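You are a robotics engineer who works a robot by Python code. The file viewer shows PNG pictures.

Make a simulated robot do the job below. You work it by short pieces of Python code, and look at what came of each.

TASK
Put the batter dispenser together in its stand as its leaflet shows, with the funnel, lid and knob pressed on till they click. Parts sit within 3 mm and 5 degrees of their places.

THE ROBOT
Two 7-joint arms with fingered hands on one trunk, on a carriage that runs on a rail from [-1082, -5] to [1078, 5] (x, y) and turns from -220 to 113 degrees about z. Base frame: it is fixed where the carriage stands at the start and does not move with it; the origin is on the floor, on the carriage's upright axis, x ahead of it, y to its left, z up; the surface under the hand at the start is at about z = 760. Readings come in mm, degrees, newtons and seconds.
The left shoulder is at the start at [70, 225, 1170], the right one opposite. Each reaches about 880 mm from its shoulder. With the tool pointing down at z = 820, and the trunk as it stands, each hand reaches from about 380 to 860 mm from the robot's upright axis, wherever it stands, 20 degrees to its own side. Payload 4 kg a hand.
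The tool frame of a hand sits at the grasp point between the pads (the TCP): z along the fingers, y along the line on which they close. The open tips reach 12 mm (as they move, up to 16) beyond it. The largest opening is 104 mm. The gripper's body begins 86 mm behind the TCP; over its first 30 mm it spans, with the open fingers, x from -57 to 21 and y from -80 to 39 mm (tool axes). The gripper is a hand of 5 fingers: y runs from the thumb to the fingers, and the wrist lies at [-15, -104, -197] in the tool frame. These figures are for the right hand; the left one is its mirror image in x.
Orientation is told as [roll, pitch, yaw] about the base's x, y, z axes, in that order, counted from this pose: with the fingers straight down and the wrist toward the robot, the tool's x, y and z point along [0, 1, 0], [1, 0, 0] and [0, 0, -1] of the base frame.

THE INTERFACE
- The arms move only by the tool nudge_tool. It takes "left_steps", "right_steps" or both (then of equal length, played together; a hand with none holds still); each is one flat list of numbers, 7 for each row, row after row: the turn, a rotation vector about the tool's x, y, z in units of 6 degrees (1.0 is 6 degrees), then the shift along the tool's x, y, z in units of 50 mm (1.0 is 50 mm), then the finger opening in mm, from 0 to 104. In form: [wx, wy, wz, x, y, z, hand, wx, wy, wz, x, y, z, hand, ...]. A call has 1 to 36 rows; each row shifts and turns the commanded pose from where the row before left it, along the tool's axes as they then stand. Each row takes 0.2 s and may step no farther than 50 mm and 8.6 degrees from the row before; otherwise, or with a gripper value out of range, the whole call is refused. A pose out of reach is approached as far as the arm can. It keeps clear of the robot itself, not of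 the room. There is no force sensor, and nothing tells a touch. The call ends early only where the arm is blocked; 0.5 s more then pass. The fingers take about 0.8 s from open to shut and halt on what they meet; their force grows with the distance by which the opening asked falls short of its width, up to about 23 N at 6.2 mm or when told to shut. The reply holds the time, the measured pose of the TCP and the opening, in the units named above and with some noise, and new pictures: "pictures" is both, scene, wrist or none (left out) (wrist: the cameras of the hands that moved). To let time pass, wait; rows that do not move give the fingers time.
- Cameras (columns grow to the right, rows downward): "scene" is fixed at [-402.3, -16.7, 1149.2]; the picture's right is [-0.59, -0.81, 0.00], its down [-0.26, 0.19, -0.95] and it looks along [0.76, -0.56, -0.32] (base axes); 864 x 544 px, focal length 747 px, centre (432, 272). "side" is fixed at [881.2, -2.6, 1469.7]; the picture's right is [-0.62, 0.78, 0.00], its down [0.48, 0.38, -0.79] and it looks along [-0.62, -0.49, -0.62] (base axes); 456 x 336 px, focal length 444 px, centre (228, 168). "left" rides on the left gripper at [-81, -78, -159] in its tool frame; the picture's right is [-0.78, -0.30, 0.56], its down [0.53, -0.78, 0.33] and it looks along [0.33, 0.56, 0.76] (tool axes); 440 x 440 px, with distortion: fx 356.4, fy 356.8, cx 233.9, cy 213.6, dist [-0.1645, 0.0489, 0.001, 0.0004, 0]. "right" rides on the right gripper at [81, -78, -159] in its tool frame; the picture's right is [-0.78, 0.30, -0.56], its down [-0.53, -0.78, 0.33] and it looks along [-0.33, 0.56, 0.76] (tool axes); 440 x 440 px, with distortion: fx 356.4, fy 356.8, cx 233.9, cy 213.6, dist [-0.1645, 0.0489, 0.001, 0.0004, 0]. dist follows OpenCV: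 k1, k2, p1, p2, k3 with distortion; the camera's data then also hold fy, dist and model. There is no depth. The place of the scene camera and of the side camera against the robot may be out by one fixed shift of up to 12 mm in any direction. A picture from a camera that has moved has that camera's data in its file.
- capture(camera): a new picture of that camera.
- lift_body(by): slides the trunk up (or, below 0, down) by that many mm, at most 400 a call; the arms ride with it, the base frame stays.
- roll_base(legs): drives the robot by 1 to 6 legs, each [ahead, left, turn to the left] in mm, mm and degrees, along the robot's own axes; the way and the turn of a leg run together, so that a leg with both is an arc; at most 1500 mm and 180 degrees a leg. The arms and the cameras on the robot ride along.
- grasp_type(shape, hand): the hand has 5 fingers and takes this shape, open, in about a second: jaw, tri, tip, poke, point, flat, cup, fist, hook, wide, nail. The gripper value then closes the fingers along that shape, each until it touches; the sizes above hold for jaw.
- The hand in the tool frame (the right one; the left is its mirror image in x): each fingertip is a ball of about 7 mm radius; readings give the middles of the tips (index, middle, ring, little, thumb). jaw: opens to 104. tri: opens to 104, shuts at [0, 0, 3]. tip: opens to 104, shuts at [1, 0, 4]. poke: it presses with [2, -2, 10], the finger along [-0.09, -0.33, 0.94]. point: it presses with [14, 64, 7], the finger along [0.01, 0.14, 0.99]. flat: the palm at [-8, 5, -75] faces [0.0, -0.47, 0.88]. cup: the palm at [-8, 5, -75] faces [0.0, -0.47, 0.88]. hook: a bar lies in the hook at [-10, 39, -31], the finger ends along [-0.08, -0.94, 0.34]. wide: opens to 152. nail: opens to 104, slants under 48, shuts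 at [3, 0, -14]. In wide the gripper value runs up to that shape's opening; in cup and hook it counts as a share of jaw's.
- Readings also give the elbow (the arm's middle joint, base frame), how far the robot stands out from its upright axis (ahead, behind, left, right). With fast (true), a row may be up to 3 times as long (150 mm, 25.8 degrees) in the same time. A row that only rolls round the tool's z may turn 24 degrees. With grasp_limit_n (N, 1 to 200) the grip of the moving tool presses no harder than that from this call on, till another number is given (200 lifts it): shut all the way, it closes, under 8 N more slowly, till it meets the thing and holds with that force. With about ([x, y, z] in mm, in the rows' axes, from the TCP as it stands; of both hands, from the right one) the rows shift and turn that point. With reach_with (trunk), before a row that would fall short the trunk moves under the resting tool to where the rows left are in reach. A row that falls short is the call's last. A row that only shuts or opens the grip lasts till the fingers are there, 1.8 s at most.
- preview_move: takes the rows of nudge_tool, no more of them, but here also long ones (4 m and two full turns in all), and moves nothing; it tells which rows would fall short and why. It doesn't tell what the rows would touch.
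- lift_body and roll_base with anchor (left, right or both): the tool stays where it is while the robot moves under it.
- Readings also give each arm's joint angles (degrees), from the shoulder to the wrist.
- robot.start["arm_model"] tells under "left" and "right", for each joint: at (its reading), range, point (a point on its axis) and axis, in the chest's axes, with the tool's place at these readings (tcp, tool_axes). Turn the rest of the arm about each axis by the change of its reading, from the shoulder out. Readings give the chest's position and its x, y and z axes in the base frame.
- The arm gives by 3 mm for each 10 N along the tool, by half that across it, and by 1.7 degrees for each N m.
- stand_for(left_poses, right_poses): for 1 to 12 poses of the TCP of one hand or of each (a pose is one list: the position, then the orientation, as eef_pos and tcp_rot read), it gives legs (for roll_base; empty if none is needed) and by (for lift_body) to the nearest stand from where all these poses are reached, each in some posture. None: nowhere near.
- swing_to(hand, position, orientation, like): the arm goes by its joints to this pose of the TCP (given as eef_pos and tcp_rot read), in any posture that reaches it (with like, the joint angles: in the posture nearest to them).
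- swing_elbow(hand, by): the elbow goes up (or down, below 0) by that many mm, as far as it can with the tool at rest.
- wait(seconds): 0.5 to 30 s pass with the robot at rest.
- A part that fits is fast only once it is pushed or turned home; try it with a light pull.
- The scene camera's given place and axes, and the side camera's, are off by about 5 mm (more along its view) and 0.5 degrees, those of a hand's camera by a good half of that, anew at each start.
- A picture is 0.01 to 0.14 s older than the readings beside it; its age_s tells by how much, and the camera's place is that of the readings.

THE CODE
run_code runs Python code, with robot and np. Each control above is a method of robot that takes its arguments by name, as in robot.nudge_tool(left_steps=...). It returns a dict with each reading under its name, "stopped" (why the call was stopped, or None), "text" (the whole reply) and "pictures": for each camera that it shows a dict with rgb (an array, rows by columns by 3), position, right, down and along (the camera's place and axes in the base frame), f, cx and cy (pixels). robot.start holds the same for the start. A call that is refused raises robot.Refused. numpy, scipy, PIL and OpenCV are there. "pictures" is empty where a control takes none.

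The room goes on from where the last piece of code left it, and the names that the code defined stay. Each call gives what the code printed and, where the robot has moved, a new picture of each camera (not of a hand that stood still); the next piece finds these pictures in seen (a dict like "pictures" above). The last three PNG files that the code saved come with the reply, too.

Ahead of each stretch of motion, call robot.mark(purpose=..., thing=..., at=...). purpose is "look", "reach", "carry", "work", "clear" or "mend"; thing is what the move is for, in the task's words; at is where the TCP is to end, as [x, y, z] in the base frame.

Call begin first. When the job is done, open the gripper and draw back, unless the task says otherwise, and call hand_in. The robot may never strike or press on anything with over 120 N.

Request:
begin()

```text
The code runs in /workdir/runs/start0.
time: 0.0
left_eef_pos: [617.5, -99.8, 1035.3]
left_tcp_rot: [0.0, 0.0, 0.0]
left_width: 103.6
left_shape: jaw
left_fingertips: [[-6.2, 57.5, 3.7], [11.2, 58.9, 4.5], [27.9, 59.9, -0.3], [42.4, 57.5, -18.5], [-0.2, -59.1, 1.6]]
left_joint angles: [98.3, 2.2, -90.4, 76.4, -117.7, 82.2, -103.8]
left_elbow: [408.8, 219.8, 1216.5]
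right_eef_pos: [409.1, -457.7, 1007.7]
right_tcp_rot: [0.0, 0.1, -0.1]
right_width: 103.6
right_shape: jaw
right_fingertips: [[6.3, 58.2, 2.7], [-11.1, 58.9, 3.9], [-28.2, 58.9, 0.7], [-43.2, 57.4, -19.1], [-0.4, -58.8, 2.2]]
right_joint angles: [-2.6, 146.6, -38.0, 124.4, 29.2, 6.6, 102.2]
right_elbow: [97.2, -425.5, 1443.1]
trunk travel left (down, up): [-665.0, 275.0]
robot x, y, heading: [-4.2, -0.5, 0.1]
stands out: [1298.0, 1303.0, 285.0, 521.0]
chest position: [-0.8, -0.8, 1169.1]
chest axes: [[1.0, 0.0, 0.0], [0.0, 1.0, 0.0], [0.0, 0.0, 1.0]]
at 0 s; pictures: scene, right, left, side
```

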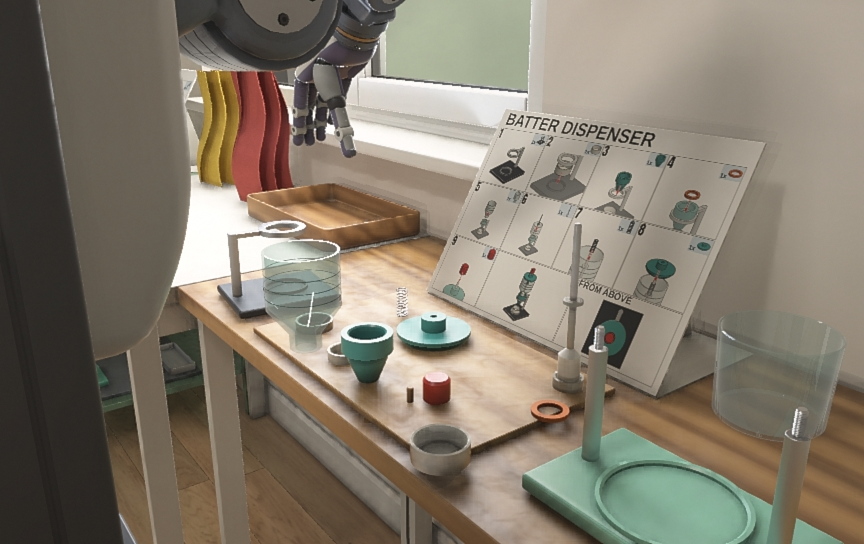

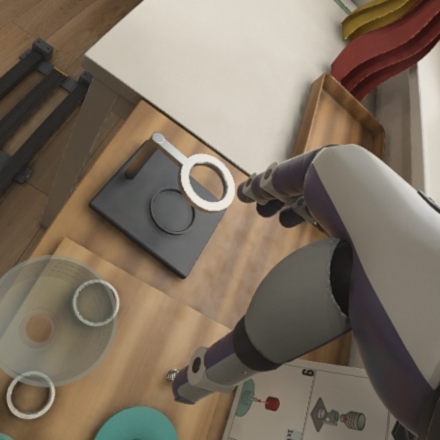

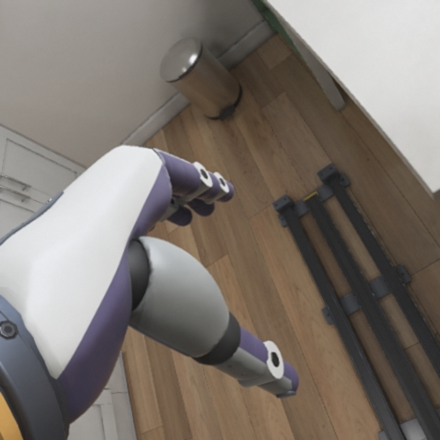

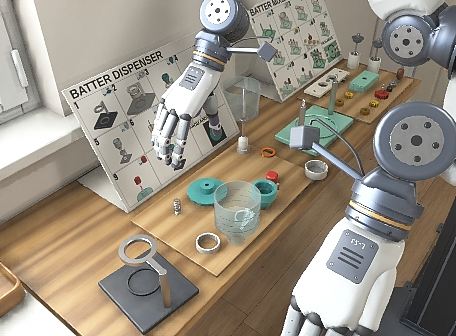

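```python
from PIL import Image
import cv2, json
S=robot.start
print(S.keys())
for k,v in S['pictures'].items():
    print(k,{a:(b if a!='rgb' else b.shape) for a,b in v.items()})
def crop(img,box,s,name):
    im=Image.fromarray(img).crop(box); im=im.resize((int(im.width*s),int(im.height*s)),Image.LANCZOS); im.save(name)
sc=S['pictures']['scene']['rgb']
crop(sc,(420,100,780,400),4,'a.png')
crop(sc,(200,200,640,490),3.5,'b.png')
crop(S['pictures']['side']['rgb'],(50,20,350,336),4,'c.png')
print(S['arm_model'])
```

```text
dict_keys(['stopped', 'text', 'time', 'left_eef_pos', 'left_tcp_rot', 'left_width', 'left_shape', 'left_fingertips', 'left_joint angles', 'left_elbow', 'right_eef_pos', 'right_tcp_rot', 'right_width', 'right_shape', 'right_fingertips', 'right_joint angles', 'right_elbow', 'trunk travel left (down, up)', 'robot x, y, heading', 'stands out', 'chest position', 'chest axes', 'pictures', 'arm_model'])
scene {'position': array([-402.3,  -16.7, 1149.2]), 'right': array([-0.5921, -0.8059,  0.    ]), 'down': array([-0.2571,  0.1889, -0.9477]), 'along': array([ 0.7638, -0.5611, -0.319 ]), 'f': 747.3, 'cx': 432.0, 'cy': 272.0, 'age_s': 0.037, 'rgb': (544, 864, 3)}
right {'position': array([ 330.7, -378.1, 1168. ]), 'right': array([ 0.2958, -0.7761,  0.557 ]), 'down': array([-0.7782, -0.534 , -0.3306]), 'along': array([ 0.5539, -0.3357, -0.7619]), 'f': 356.4, 'cx': 233.9, 'cy': 213.6, 'fy': 356.8, 'dist': array([-0.1645,  0.0489,  0.001 ,  0.0004,  0.    ]), 'model': 'radial', 'age_s': 0.047, 'rgb': (440, 440, 3)}
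left {'position': array([ 539.1, -179.7, 1194.8]), 'right': array([-0.2957, -0.7768, -0.5561]), 'down': array([-0.7769,  0.5341, -0.3331]), 'along': array([ 0.5558,  0.3335, -0.7615]), 'f': 356.4, 'cx': 233.9, 'cy': 213.6, 'fy': 356.8, 'dist': array([-0.1645,  0.0489,  0.001 ,  0.0004,  0.    ]), 'model': 'radial', 'age_s': 0.042, 'rgb': (440, 440, 3)}
side {'position': array([ 881.2,   -2.6, 1469.7]), 'right': array([-0.6198,  0.7847,  0.    ]), 'down': array([ 0.484 ,  0.3823, -0.7872]), 'along': array([-0.6177, -0.4879, -0.6167]), 'f': 444.5, 'cx': 228.0, 'cy': 168.0, 'age_s': 0.046, 'rgb': (336, 456, 3)}
{'left': {'at': [98.28, 2.23, -90.38, 76.41, -117.73, 82.16, -103.77], 'range': [[-66.0, 170.0], [-23.0, 147.0], [-147.0, 147.0], [2.0, 144.0], [-164.0, 164.0], [-115.0, 115.0], [-172.0, 172.0]], 'point': [[70.0, 155.0, 0.0], [70.0, 225.0, 0.0], [170.8, 229.0, 14.7], [407.0, 218.2, 48.9], [453.7, 125.2, 55.1], [512.6, -84.2, 62.3], [545.7, -84.2, 18.3]], 'axis': [[0.0, -1.0, 0.0], [-0.144, 0.0, 0.9896], [-0.9888, -0.0389, -0.1439], [0.1438, 0.0066, -0.9896], [-0.2707, 0.9621, -0.0329], [0.7756, 0.2382, 0.5845], [-0.6018, -0.0001, 0.7987]], 'slides': [False, False, False, False, False, False, False], 'tcp': [617.1, -99.2, -135.0], 'tool_axes': [[-0.0003, 1.0, -0.0001], [1.0, 0.0003, 0.0], [0.0, -0.0001, -1.0]]}, 'right': {'at': [-2.58, 146.56, -37.96, 124.41, 29.18, 6.56, 102.22], 'range': [[-66.0, 170.0], [-23.0, 147.0], [-147.0, 147.0], [2.0, 144.0], [-164.0, 164.0], [-115.0, 115.0], [-172.0, 172.0]], 'point': [[70.0, -155.0, 0.0], [70.0, -225.0, 0.0], [73.8, -281.2, 85.0], [98.2, -422.6, 276.0], [170.6, -449.0, 205.6], [304.7, -473.4, 36.0], [337.7, -473.4, -8.0]], 'axis': [[0.0, -1.0, 0.0], [-0.999, 0.0, 0.0449], [0.0375, -0.551, 0.8336], [0.6341, 0.6579, 0.4064],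 [0.6161, -0.1122, -0.7797], [0.7815, 0.2113, 0.5871], [0.6007, -0.0004, -0.7995]], 'slides': [False, False, False, False, False, False, False], 'tcp': [408.8, -458.5, -161.4], 'tool_axes': [[0.0005, 1.0, -0.0002], [1.0, -0.0005, -0.0014], [-0.0014, -0.0002, -1.0]]}}
at 0 s; pictures: a.png, b.png, c.png
```

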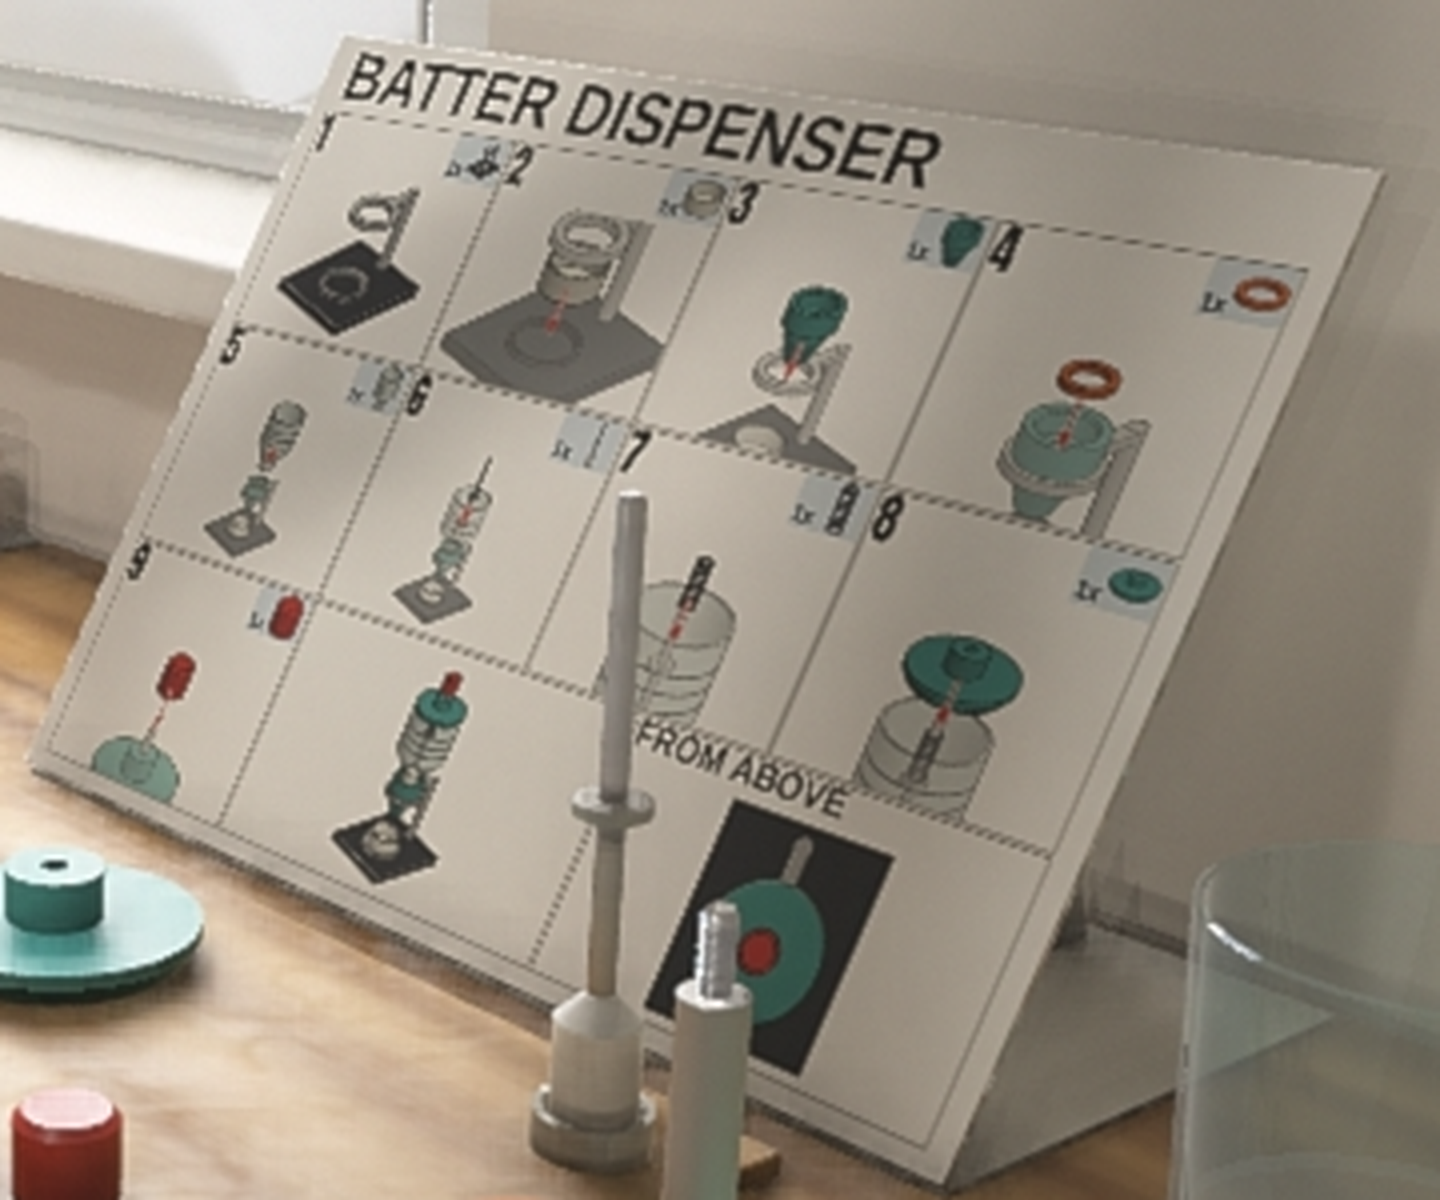

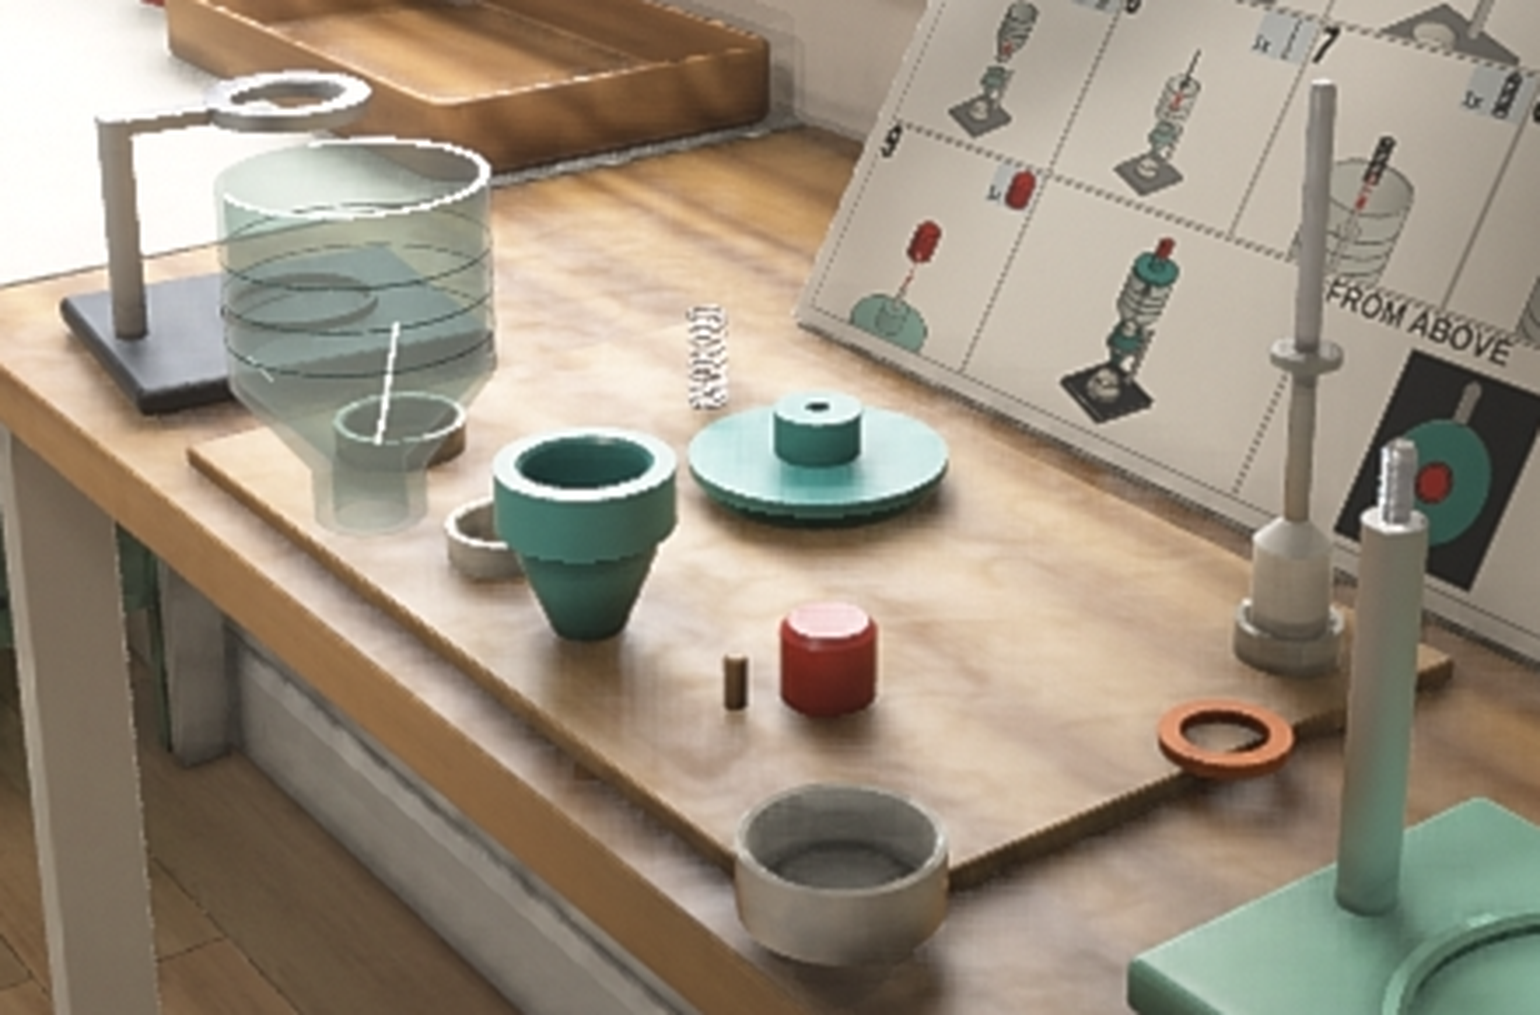

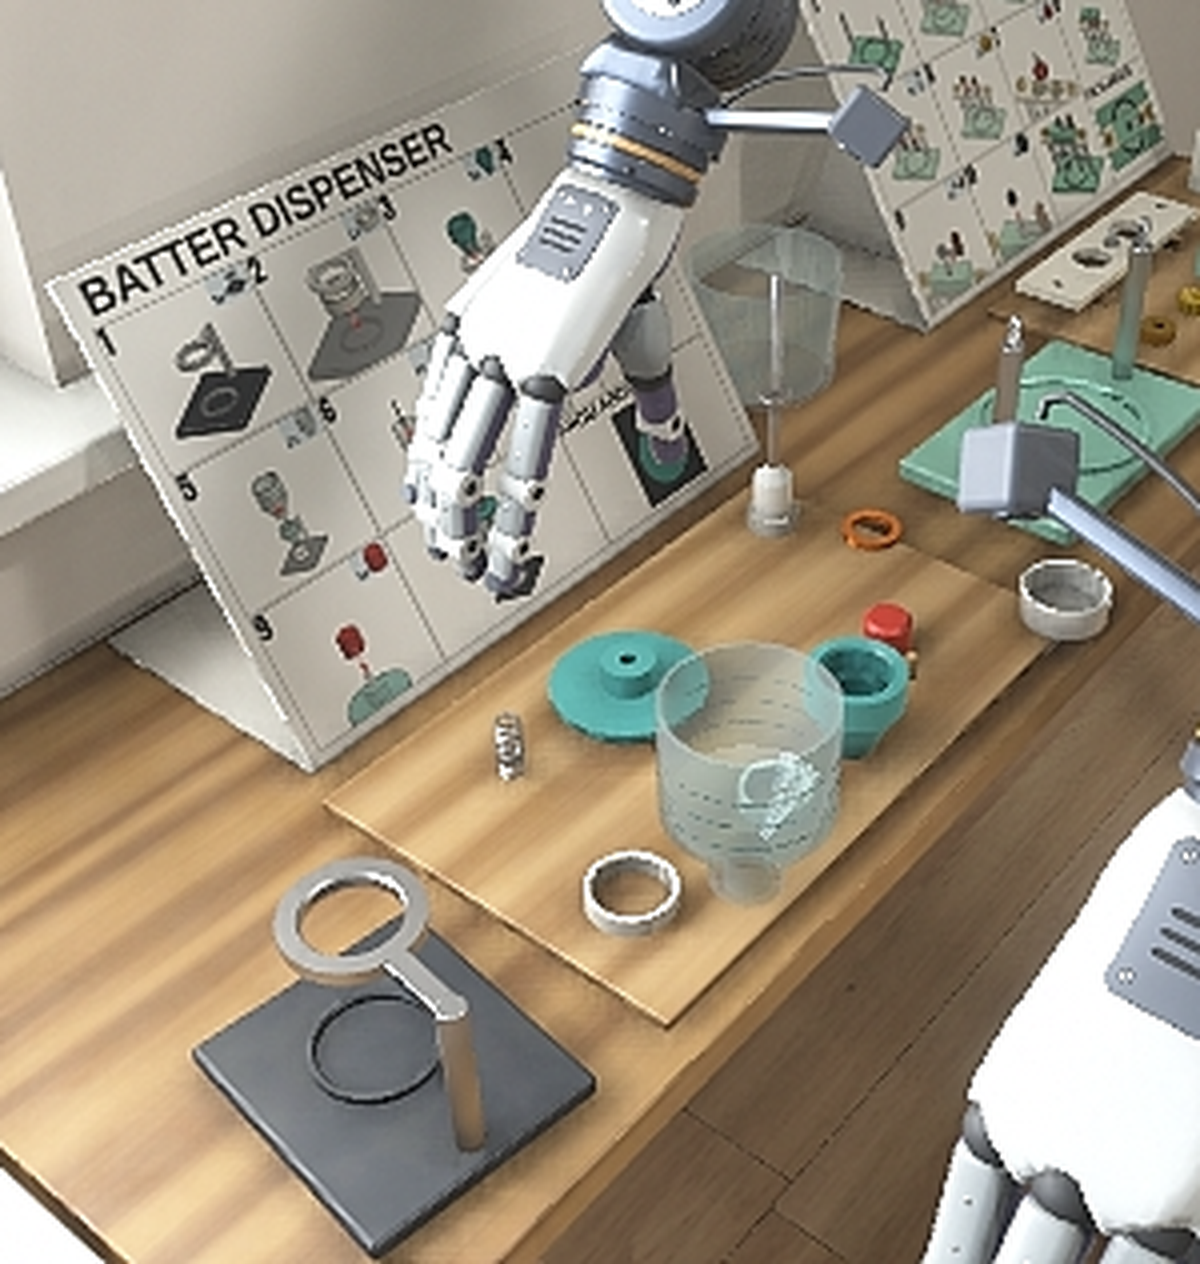

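```python
def avg(cam,n=8):
    ims=[]
    for i in range(n):
        r=robot.capture(camera=cam); p=r['pictures'][cam]; ims.append(p['rgb'].astype(float))
    p=dict(p); p['rgb']=np.clip(np.mean(ims,0),0,255).astype(np.uint8); p['std']=np.std(ims,0).mean()
    return p
P0={c:avg(c) for c in ['scene','side','right']}
print([P0[c]['std'] for c in P0], r if False else '')
sc=P0['scene']['rgb']
# rectify leaflet
src=np.float32([[506,109],[766,142],[656,396],[427,291]])
dst=np.float32([[0,0],[1600,0],[1600,1250],[0,1250]])
H=cv2.getPerspectiveTransform(src,dst)
Image.fromarray(cv2.warpPerspective(sc,H,(1600,1250),flags=cv2.INTER_CUBIC)).save('a.png')
crop(P0['right']['rgb'],(0,100,300,440),4,'b.png')
crop(sc,(500,200,640,440),6,'c.png')
```

```text
[np.float64(0.689355226297012), np.float64(0.6934215714857161), np.float64(5.470920316277592)]
at 0 s; pictures: a.png, b.png, c.png
```

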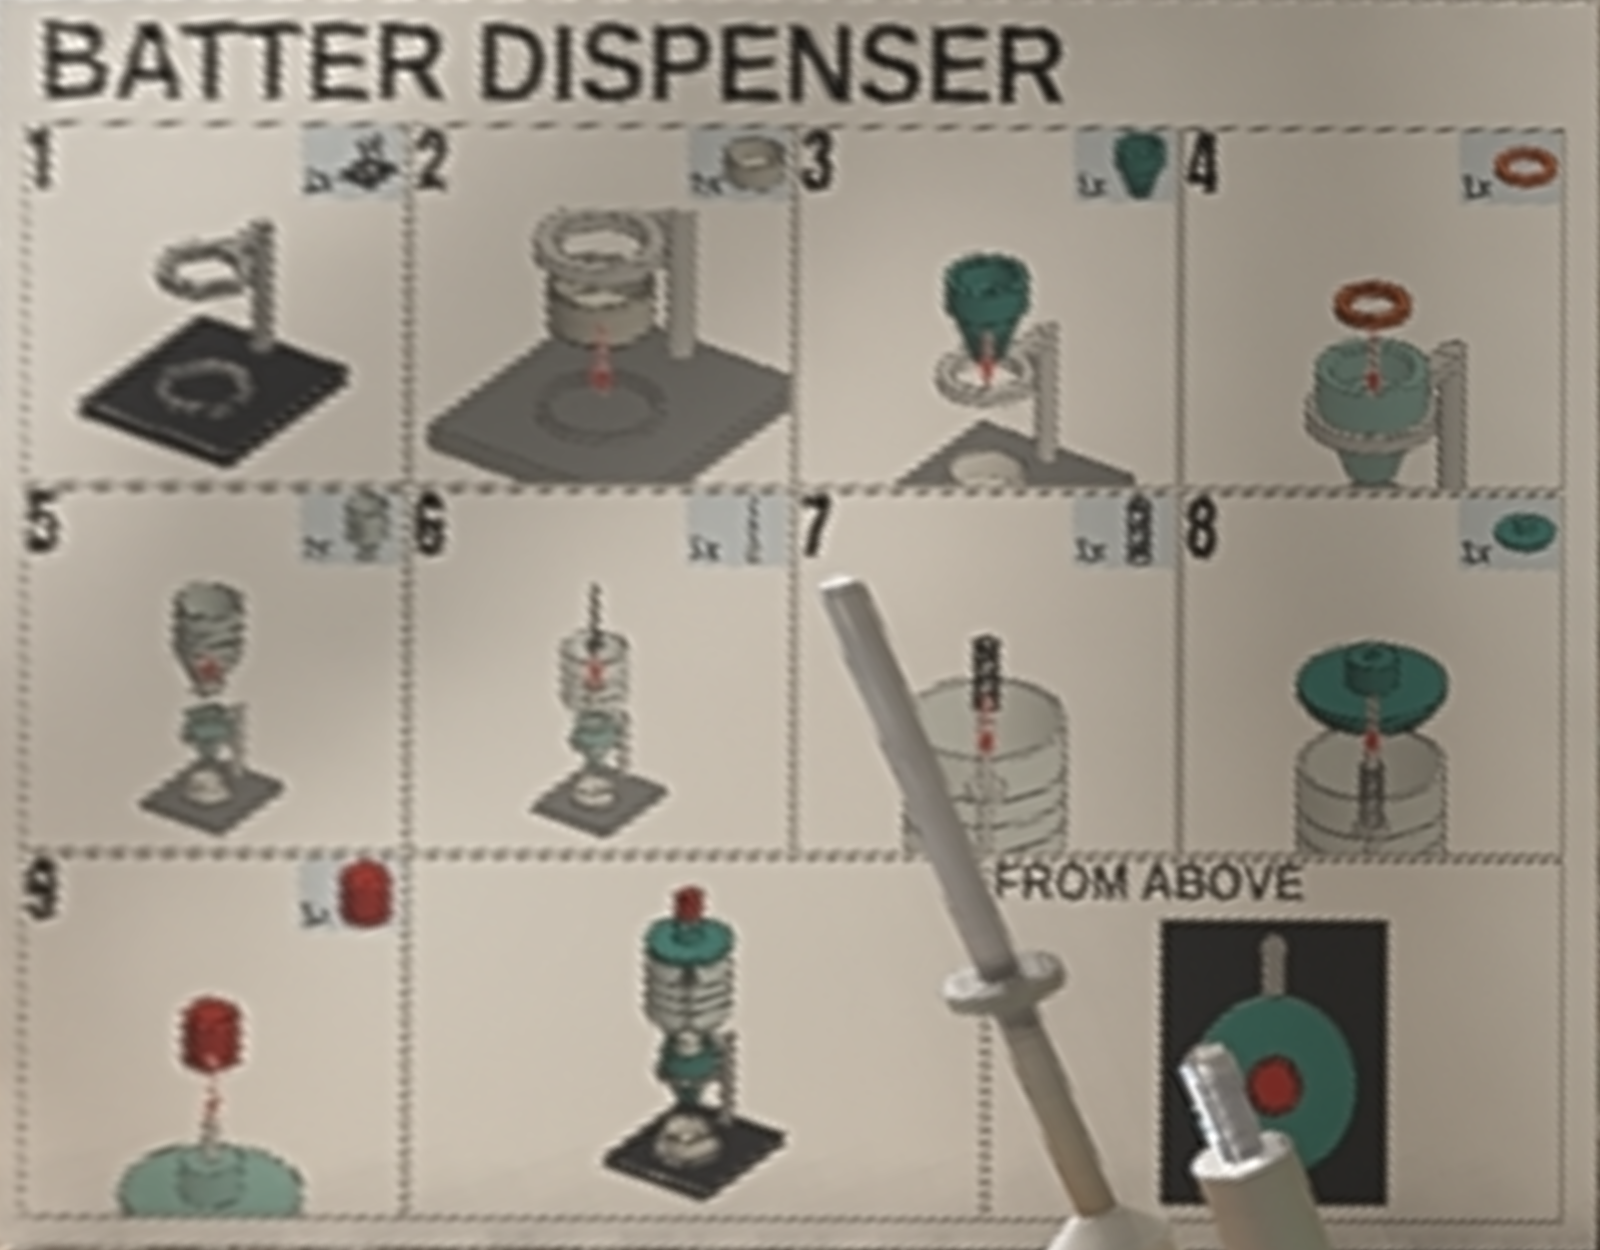

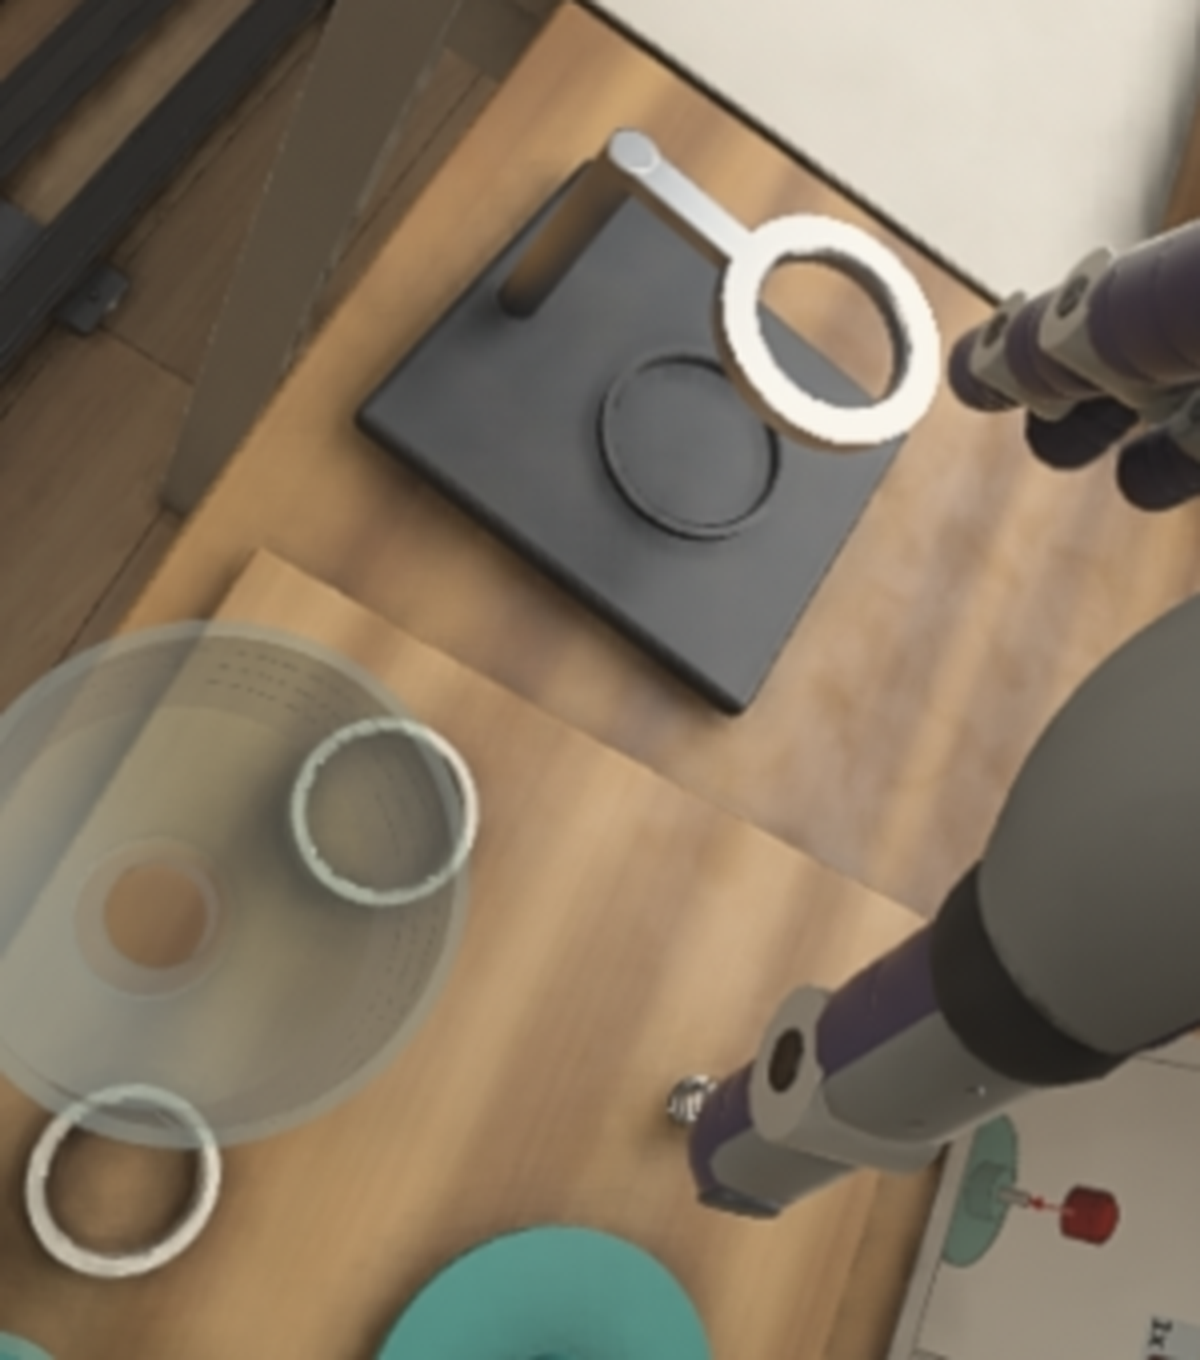

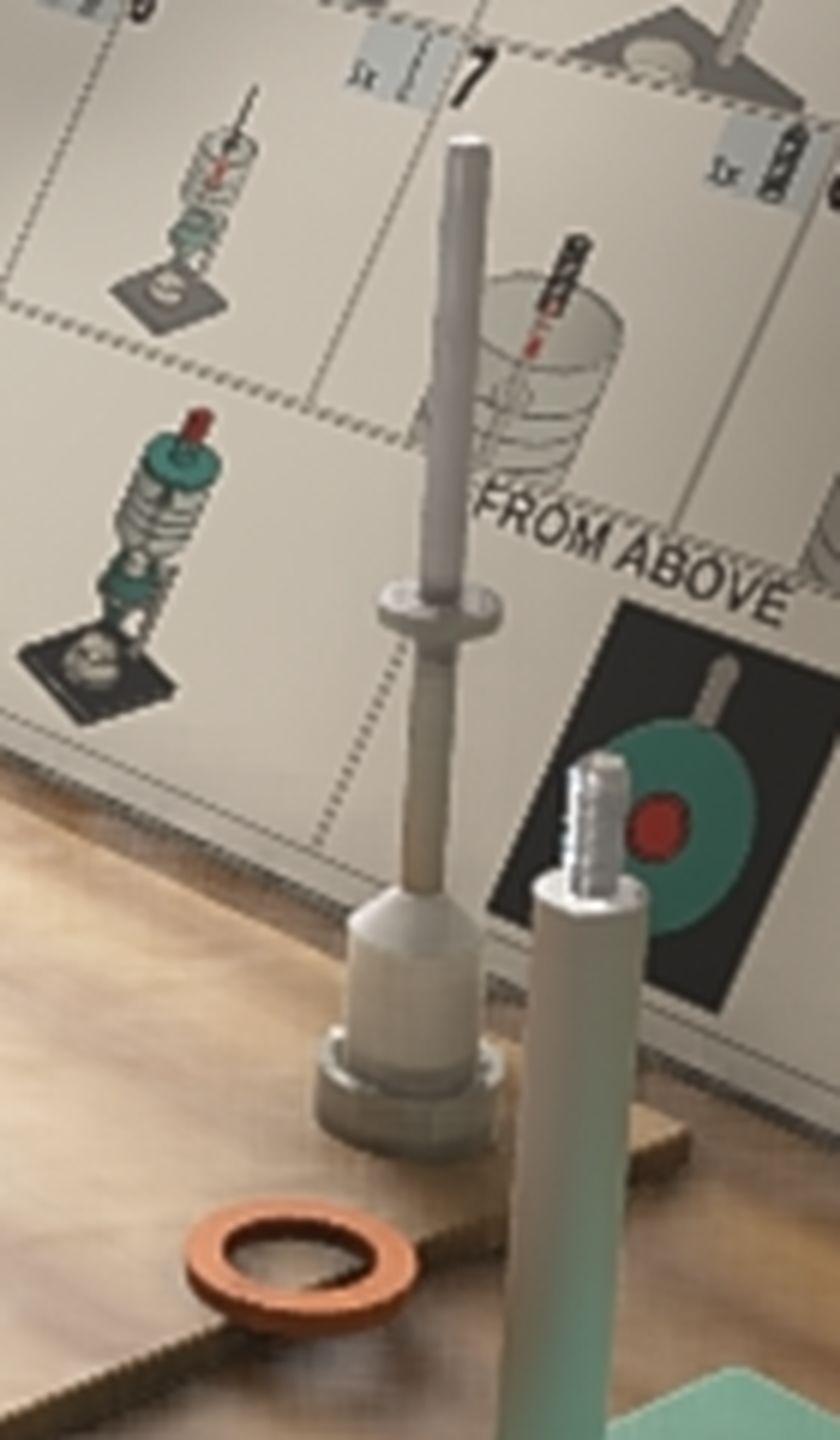

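```python
from scipy.spatial.transform import Rotation as Rot
from scipy.optimize import least_squares
from PIL import ImageDraw
def camR(p): return np.array([p['right'],p['down'],p['along']],float)
def proj(p,X):
    X=np.atleast_2d(np.array(X,float)); c=(X-p['position'])@camR(p).T
    x=c[:,0]/c[:,2]; y=c[:,1]/c[:,2]
    if 'dist' in p:
        k1,k2,p1,p2,k3=p['dist']; r2=x*x+y*y; f=1+k1*r2+k2*r2*r2+k3*r2**3
        x,y=x*f+2*p1*x*y+p2*(r2+2*x*x), y*f+p1*(r2+2*y*y)+2*p2*x*y
    return np.stack([p['f']*x+p['cx'],p.get('fy',p['f'])*y+p['cy']],1)
def ray(p,uv):
    x=(uv[0]-p['cx'])/p['f']; y=(uv[1]-p['cy'])/p.get('fy',p['f'])
    if 'dist' in p:
        k1,k2,p1,p2,k3=p['dist']; x0,y0=x,y
        for i in range(30):
            r2=x*x+y*y; f=1+k1*r2+k2*r2*r2+k3*r2**3
            x=(x0-(2*p1*x*y+p2*(r2+2*x*x)))/f; y=(y0-(p1*(r2+2*y*y)+2*p2*x*y))/f
    d=np.array([x,y,1.])@camR(p); return d/np.linalg.norm(d)
def onz(p,uv,z):
    d=ray(p,uv); return p['position']+d*(z-p['position'][2])/d[2]
def tri(*obs):
    A=np.zeros((3,3)); b=np.zeros(3)
    for p,uv in obs:
        d=ray(p,uv); M=np.eye(3)-np.outer(d,d); A+=M; b+=M@p['position']
    X=np.linalg.solve(A,b)
    return X,[np.round(proj(p,X)[0]-uv,1) for p,uv in obs]
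def circ(c,r,n=72):
    t=np.linspace(0,2*np.pi,n); return np.stack([c[0]+r*np.cos(t),c[1]+r*np.sin(t),c[2]+0*t],1)
def view(p,box,s,name=None,lines=(),pts=(),grid=10,gamma=1.0):
    # pixel coordinate convention: continuous coords, pixel i covers [i,i+1)
    img=p['rgb']
    if gamma!=1.0: img=(255*(img/255.)**gamma).astype(np.uint8)
    im=Image.fromarray(img).crop(box); im=im.resize((int(im.width*s),int(im.height*s)),Image.BICUBIC)
    d=ImageDraw.Draw(im)
    if grid:
        for u in range((box[0]//grid+1)*grid,box[2],grid):
            x=(u-box[0])*s; d.line([(x,0),(x,8)],fill=(255,255,0)); d.text((x+2,8),str(u),fill=(255,255,0))
            for v in range((box[1]//grid+1)*grid,box[3],grid):
                y=(v-box[1])*s; d.rectangle([x-1,y-1,x,y],fill=(255,0,255))
        for v in range((box[1]//grid+1)*grid,box[3],grid):
            y=(v-box[1])*s; d.line([(0,y),(8,y)],fill=(255,255,0)); d.text((10,y-5),str(v),fill=(255,255,0))
    for L in lines:
        col=(0,255,0)
        if isinstance(L,tuple): L,col=L
        uv=(proj(p,L)-box[:2])*s; d.line([tuple(q) for q in uv],fill=col,width=1)
    for X in pts:
        q=(proj(p,X)[0]-box[:2])*s; d.line([(q[0]-5,q[1]),(q[0]+5,q[1])],fill=(255,0,0)); d.line([(q[0],q[1]-5),(q[0],q[1]+5)],fill=(255,0,0))
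    if name: im.save(name)
    return im
view(P0['scene'],(205,210,405,390),7,'a.png')
view(P0['scene'],(380,270,600,490),6,'b.png')
view(P0['side'],(90,130,340,336),6,'c.png')
```

```text
at 0 s; pictures: a.png, b.png, c.png
```

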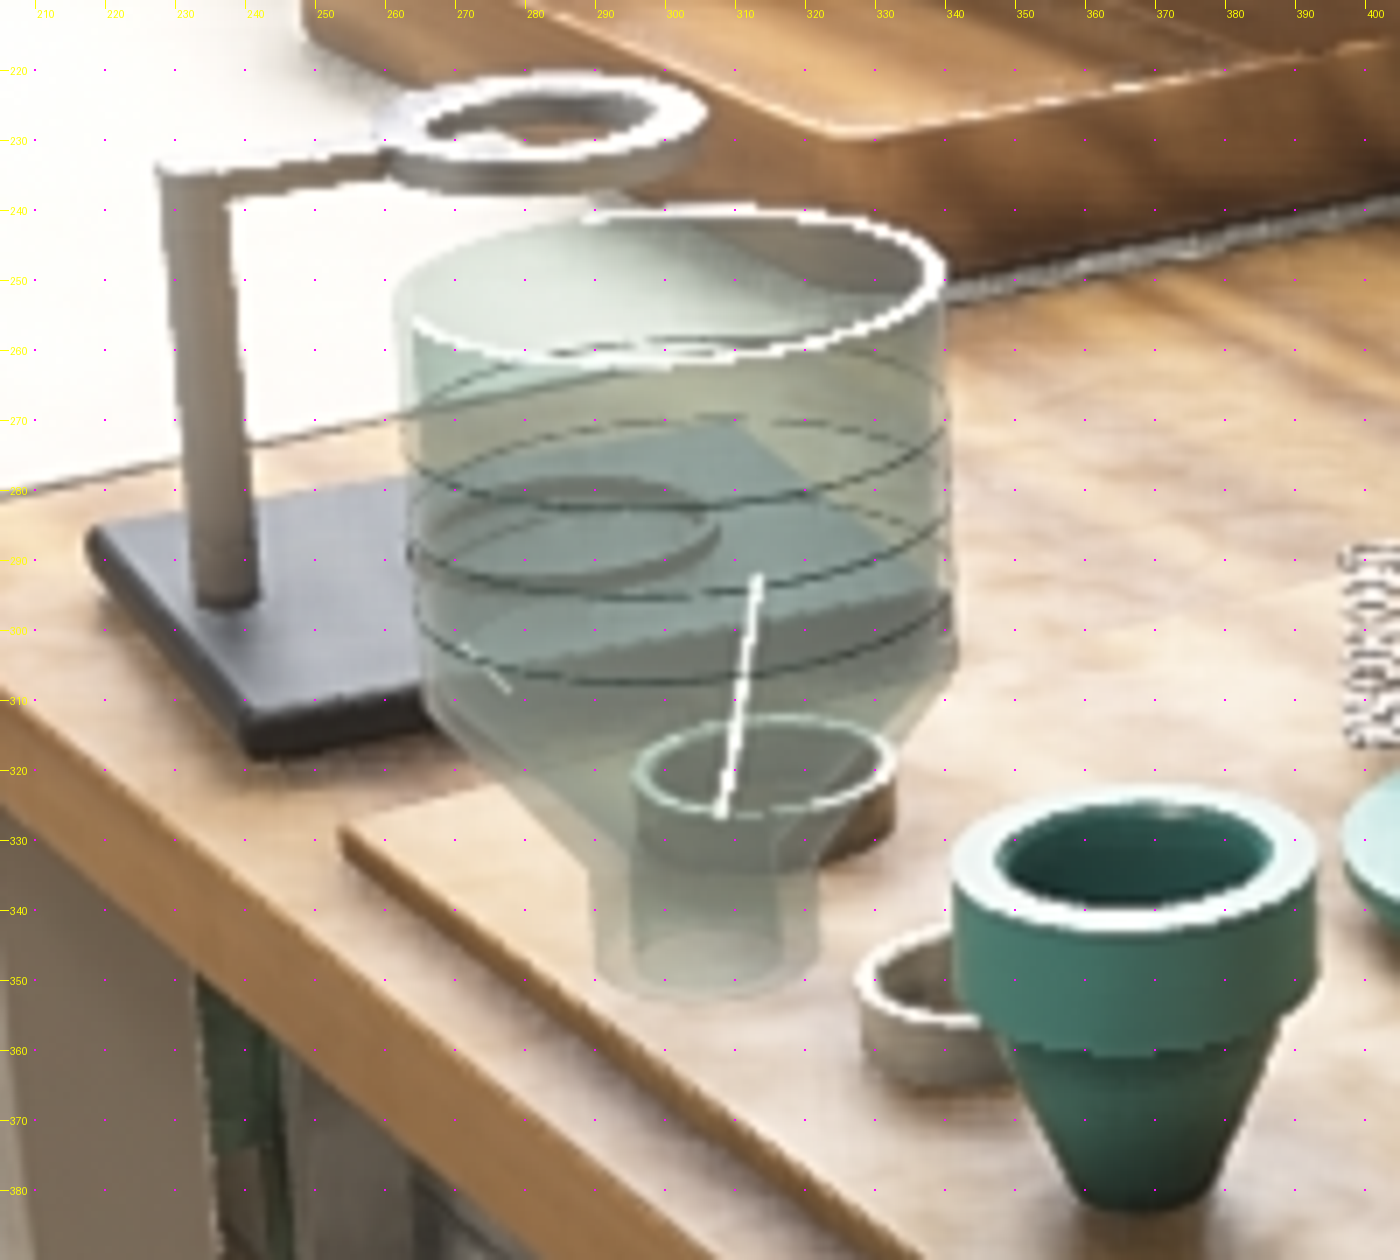

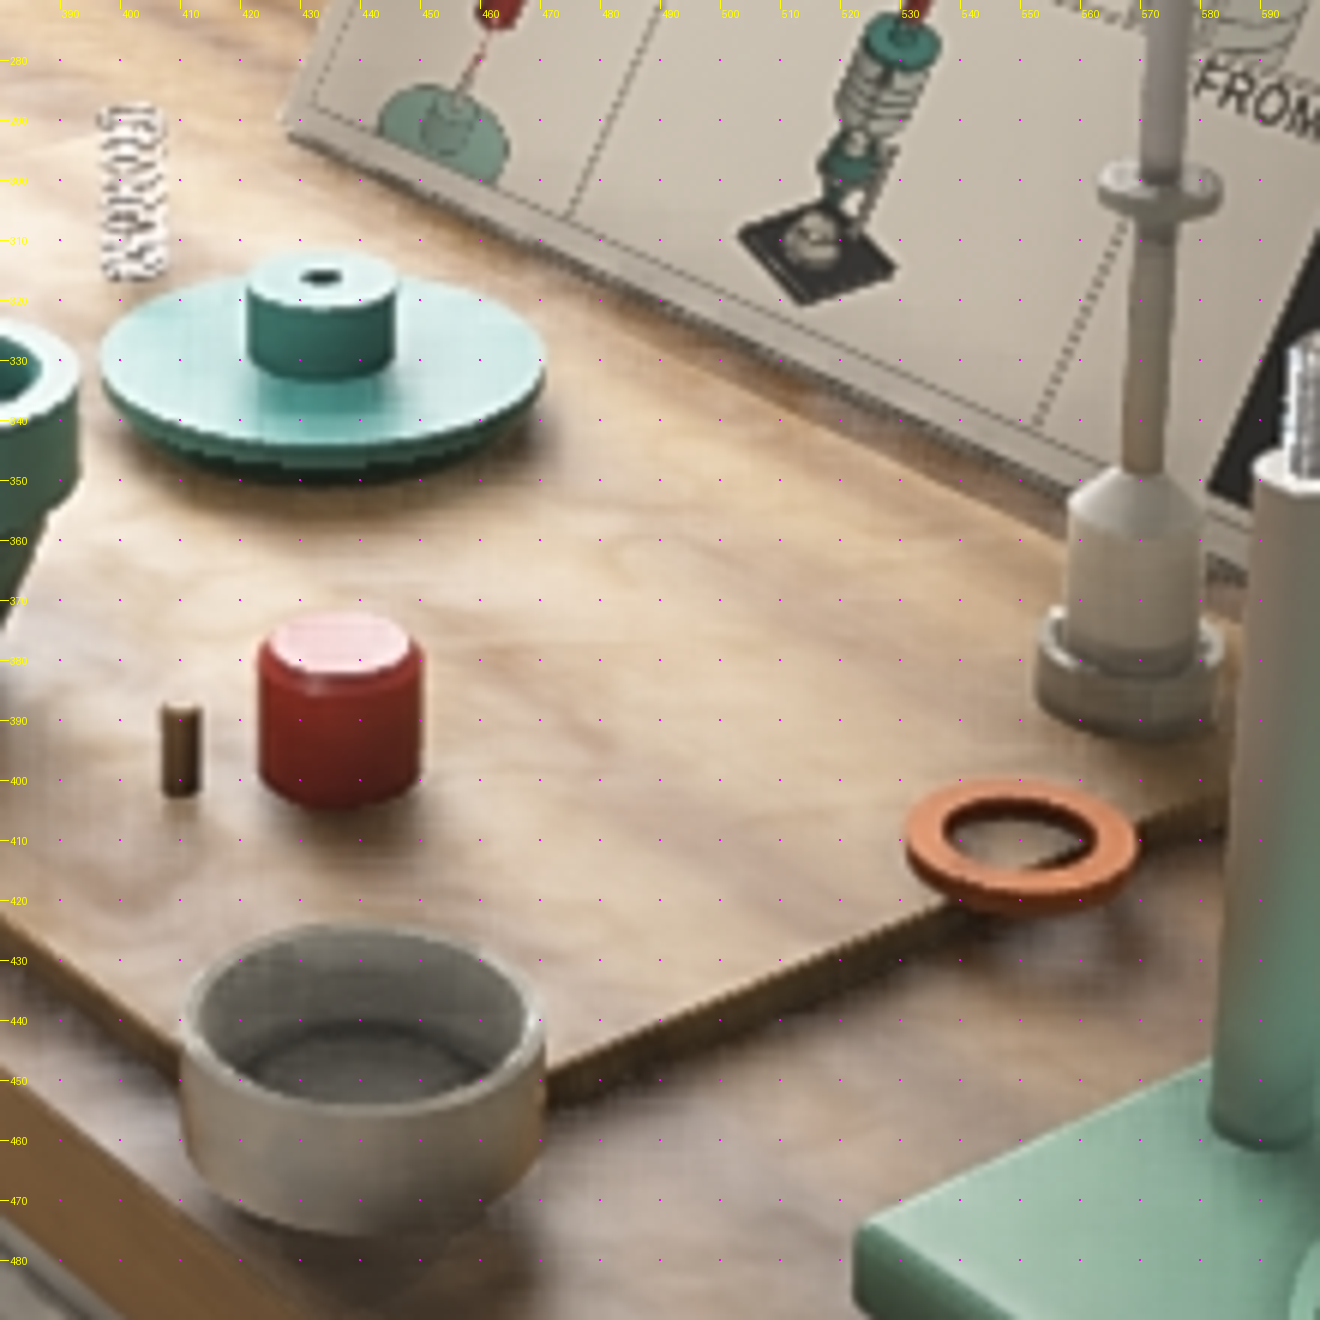

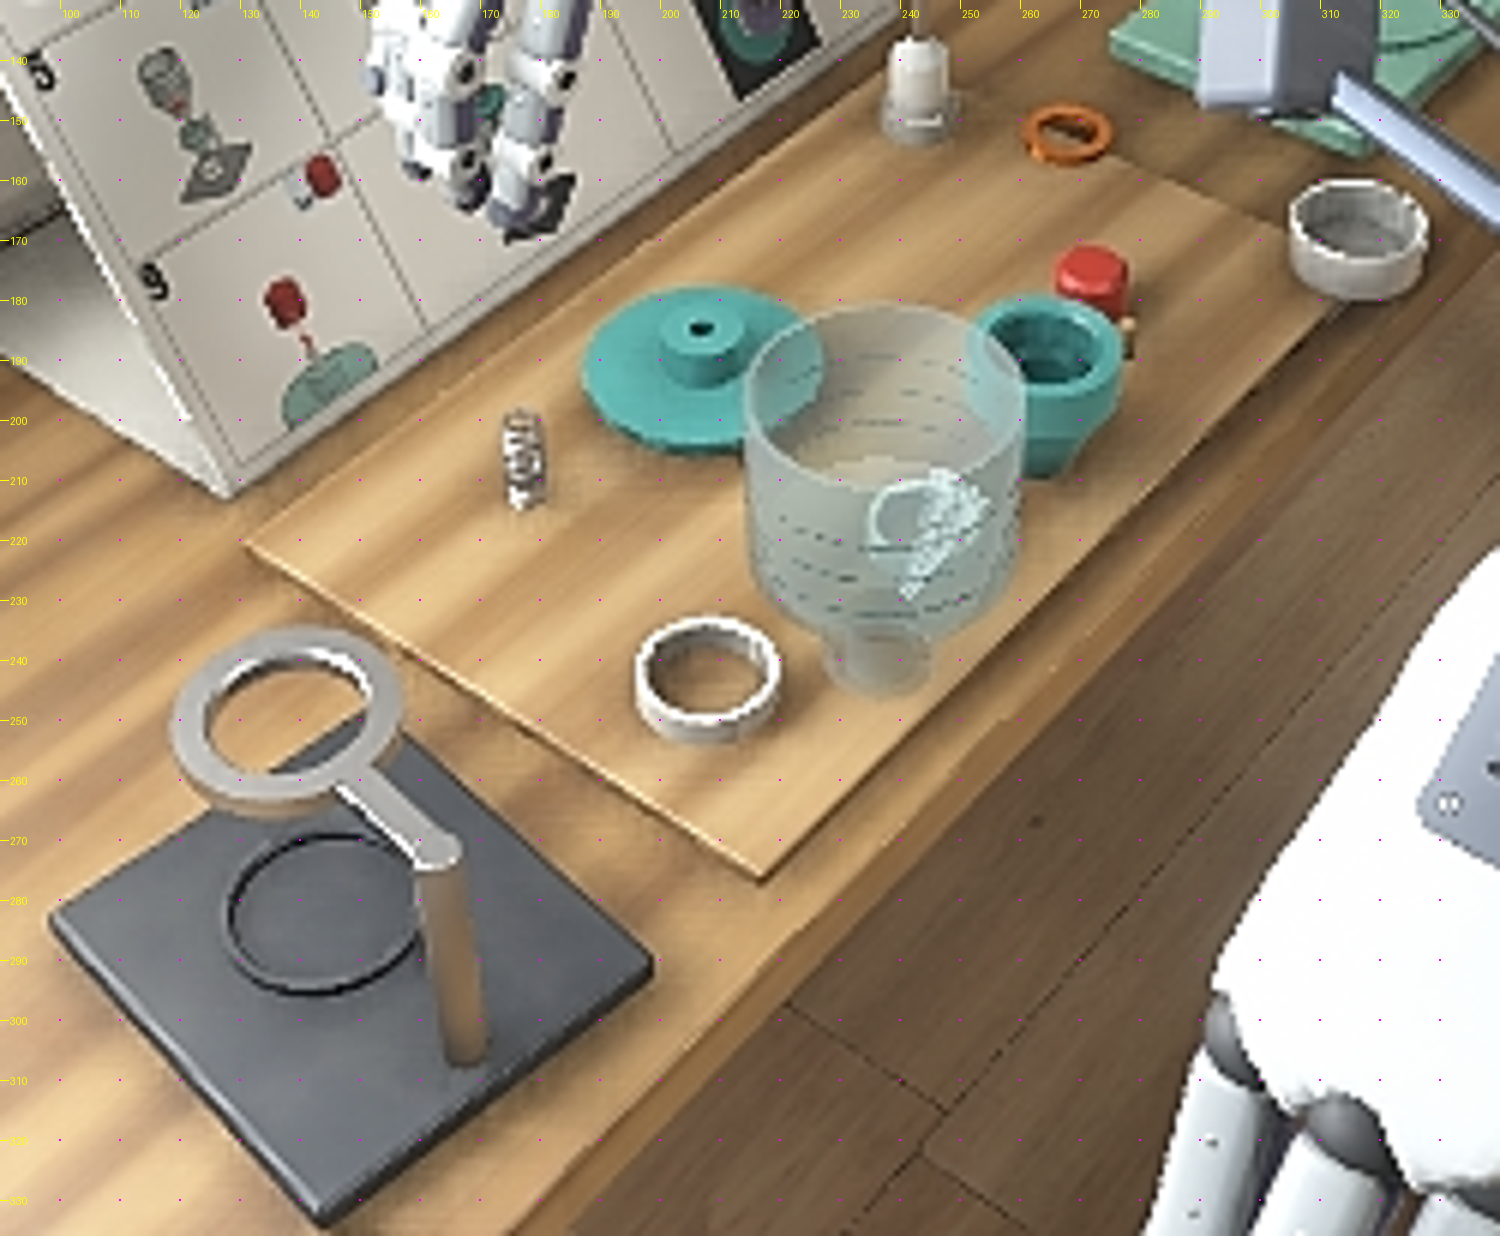

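```python
view(P0['right'],(70,110,260,300),7,'a.png')
view(P0['right'],(0,220,240,440),6,'b.png')
view(P0['side'],(210,50,340,190),9,'c.png')
sc,sd,rt=P0['scene'],P0['side'],P0['right']
F={
'ringtop':((282,226.6),(137.8,248.8),(207.6,182.4)),
'basering':((285,285.5),(144.2,282.3),(172.5,211.5)),
'posttop':((232.7,234),(162.6,272),(158,137.6)),
'funtop':((300.5,251),(237.5,196.3),None),
'funbot':((306,347),(236.3,239.5),(38.7,329)),
'ringA':((314.2,319.3),(208,241.8),(96.2,303)),
'lidhole':((433.6,316.1),(206.8,184.7),None),
'noztop':((367,332.5),(264,188),None),
'knobtop':((436.6,377),(271.8,174.6),None),
'cuptop':((440.5,440),(316.4,167),None),
'gasket':((550.2,409.5),(267.8,151.6),None),
'springtop':((402,289),(177,200),None),
'boardc1':((253.7,329),(216.7,276),(65,237)),
'boardc2':(None,(130.7,220.5),None),
'basec1':((241,312),(198.8,290.5),(89,203.5)),
}
for k,v in F.items():
    ob=[(p,np.array(u)) for p,u in zip((sc,sd,rt),v) if u is not None]
    if len(ob)>1:
        X,e=tri(*ob); print(k,X.round(1),e, tri(*ob[:2])[0].round(1))
```

```text
ringtop [ 562.3 -462.   868.6] [array([ 2.6, -0.5]), array([-1.2, -0.4]), array([-4.4, -2.5])] [ 562.2 -458.4  869. ]
basering [ 563.  -461.4  777.1] [array([2.9, 0.4]), array([-1.6, -1.1]), array([-4.4, -3.4])] [ 563.4 -456.7  778.3]
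posttop [ 572.5 -391.6  867.5] [array([ 2.6, -0.9]), array([-1.9,  0. ]), array([-5.5, -1.9])] [ 570.9 -387.9  867.7]
funtop [ 363.  -388.2  893.7] [array([ 0.1, -0.2]), array([0.1, 0.1])] [ 363.  -388.2  893.7]
funbot [ 365.6 -393.   770.1] [array([ 2.8, -1.2]), array([-2.1,  0.3]), array([-7.1, -1.2])] [ 363.4 -388.7  771.1]
ringA [ 413.8 -430.1  781.3] [array([ 2.5, -0.7]), array([-2.1, -0.4]), array([-6.5, -2. ])] [ 412.4 -425.7  782. ]
lidhole [ 292.3 -530.1  801.2] [array([ 0.4, -0.5]), array([0.2, 0.3])] [ 292.3 -530.1  801.2]
noztop [ 244.4 -403.9  827. ] [array([-0.1, -0. ]), array([-0., -0.])] [ 244.4 -403.9  827. ]
knobtop [ 161.7 -436.6  796.8] [array([-0.3,  0.2]), array([-0.1, -0.1])] [ 161.7 -436.6  796.8]
cuptop [  64.9 -368.9  793.5] [array([-0.4,  0.3]), array([-0.1, -0.2])] [  64.9 -368.9  793.5]
gasket [  67.6 -510.5  777.3] [array([ 0.4, -0.5]), array([0.1, 0.2])] [  67.6 -510.5  777.3]
springtop [ 379.6 -541.8  809. ] [array([ 0.3, -0.4]), array([0.1, 0.3])] [ 379.6 -541.8  809. ]
boardc1 [ 463.1 -367.1  766.9] [array([ 2.8, -0.9]), array([-2.4,  0.1]), array([-6.7, -1.7])] [ 460.7 -362.5  768. ]
basec1 [ 511.8 -369.8  772.9] [array([2.3, 0.4]), array([-2.2, -0.7]), array([-5.1, -2.6])] [ 510.9 -365.6  774.3]
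at 0 s; pictures: a.png, b.png, c.png
```

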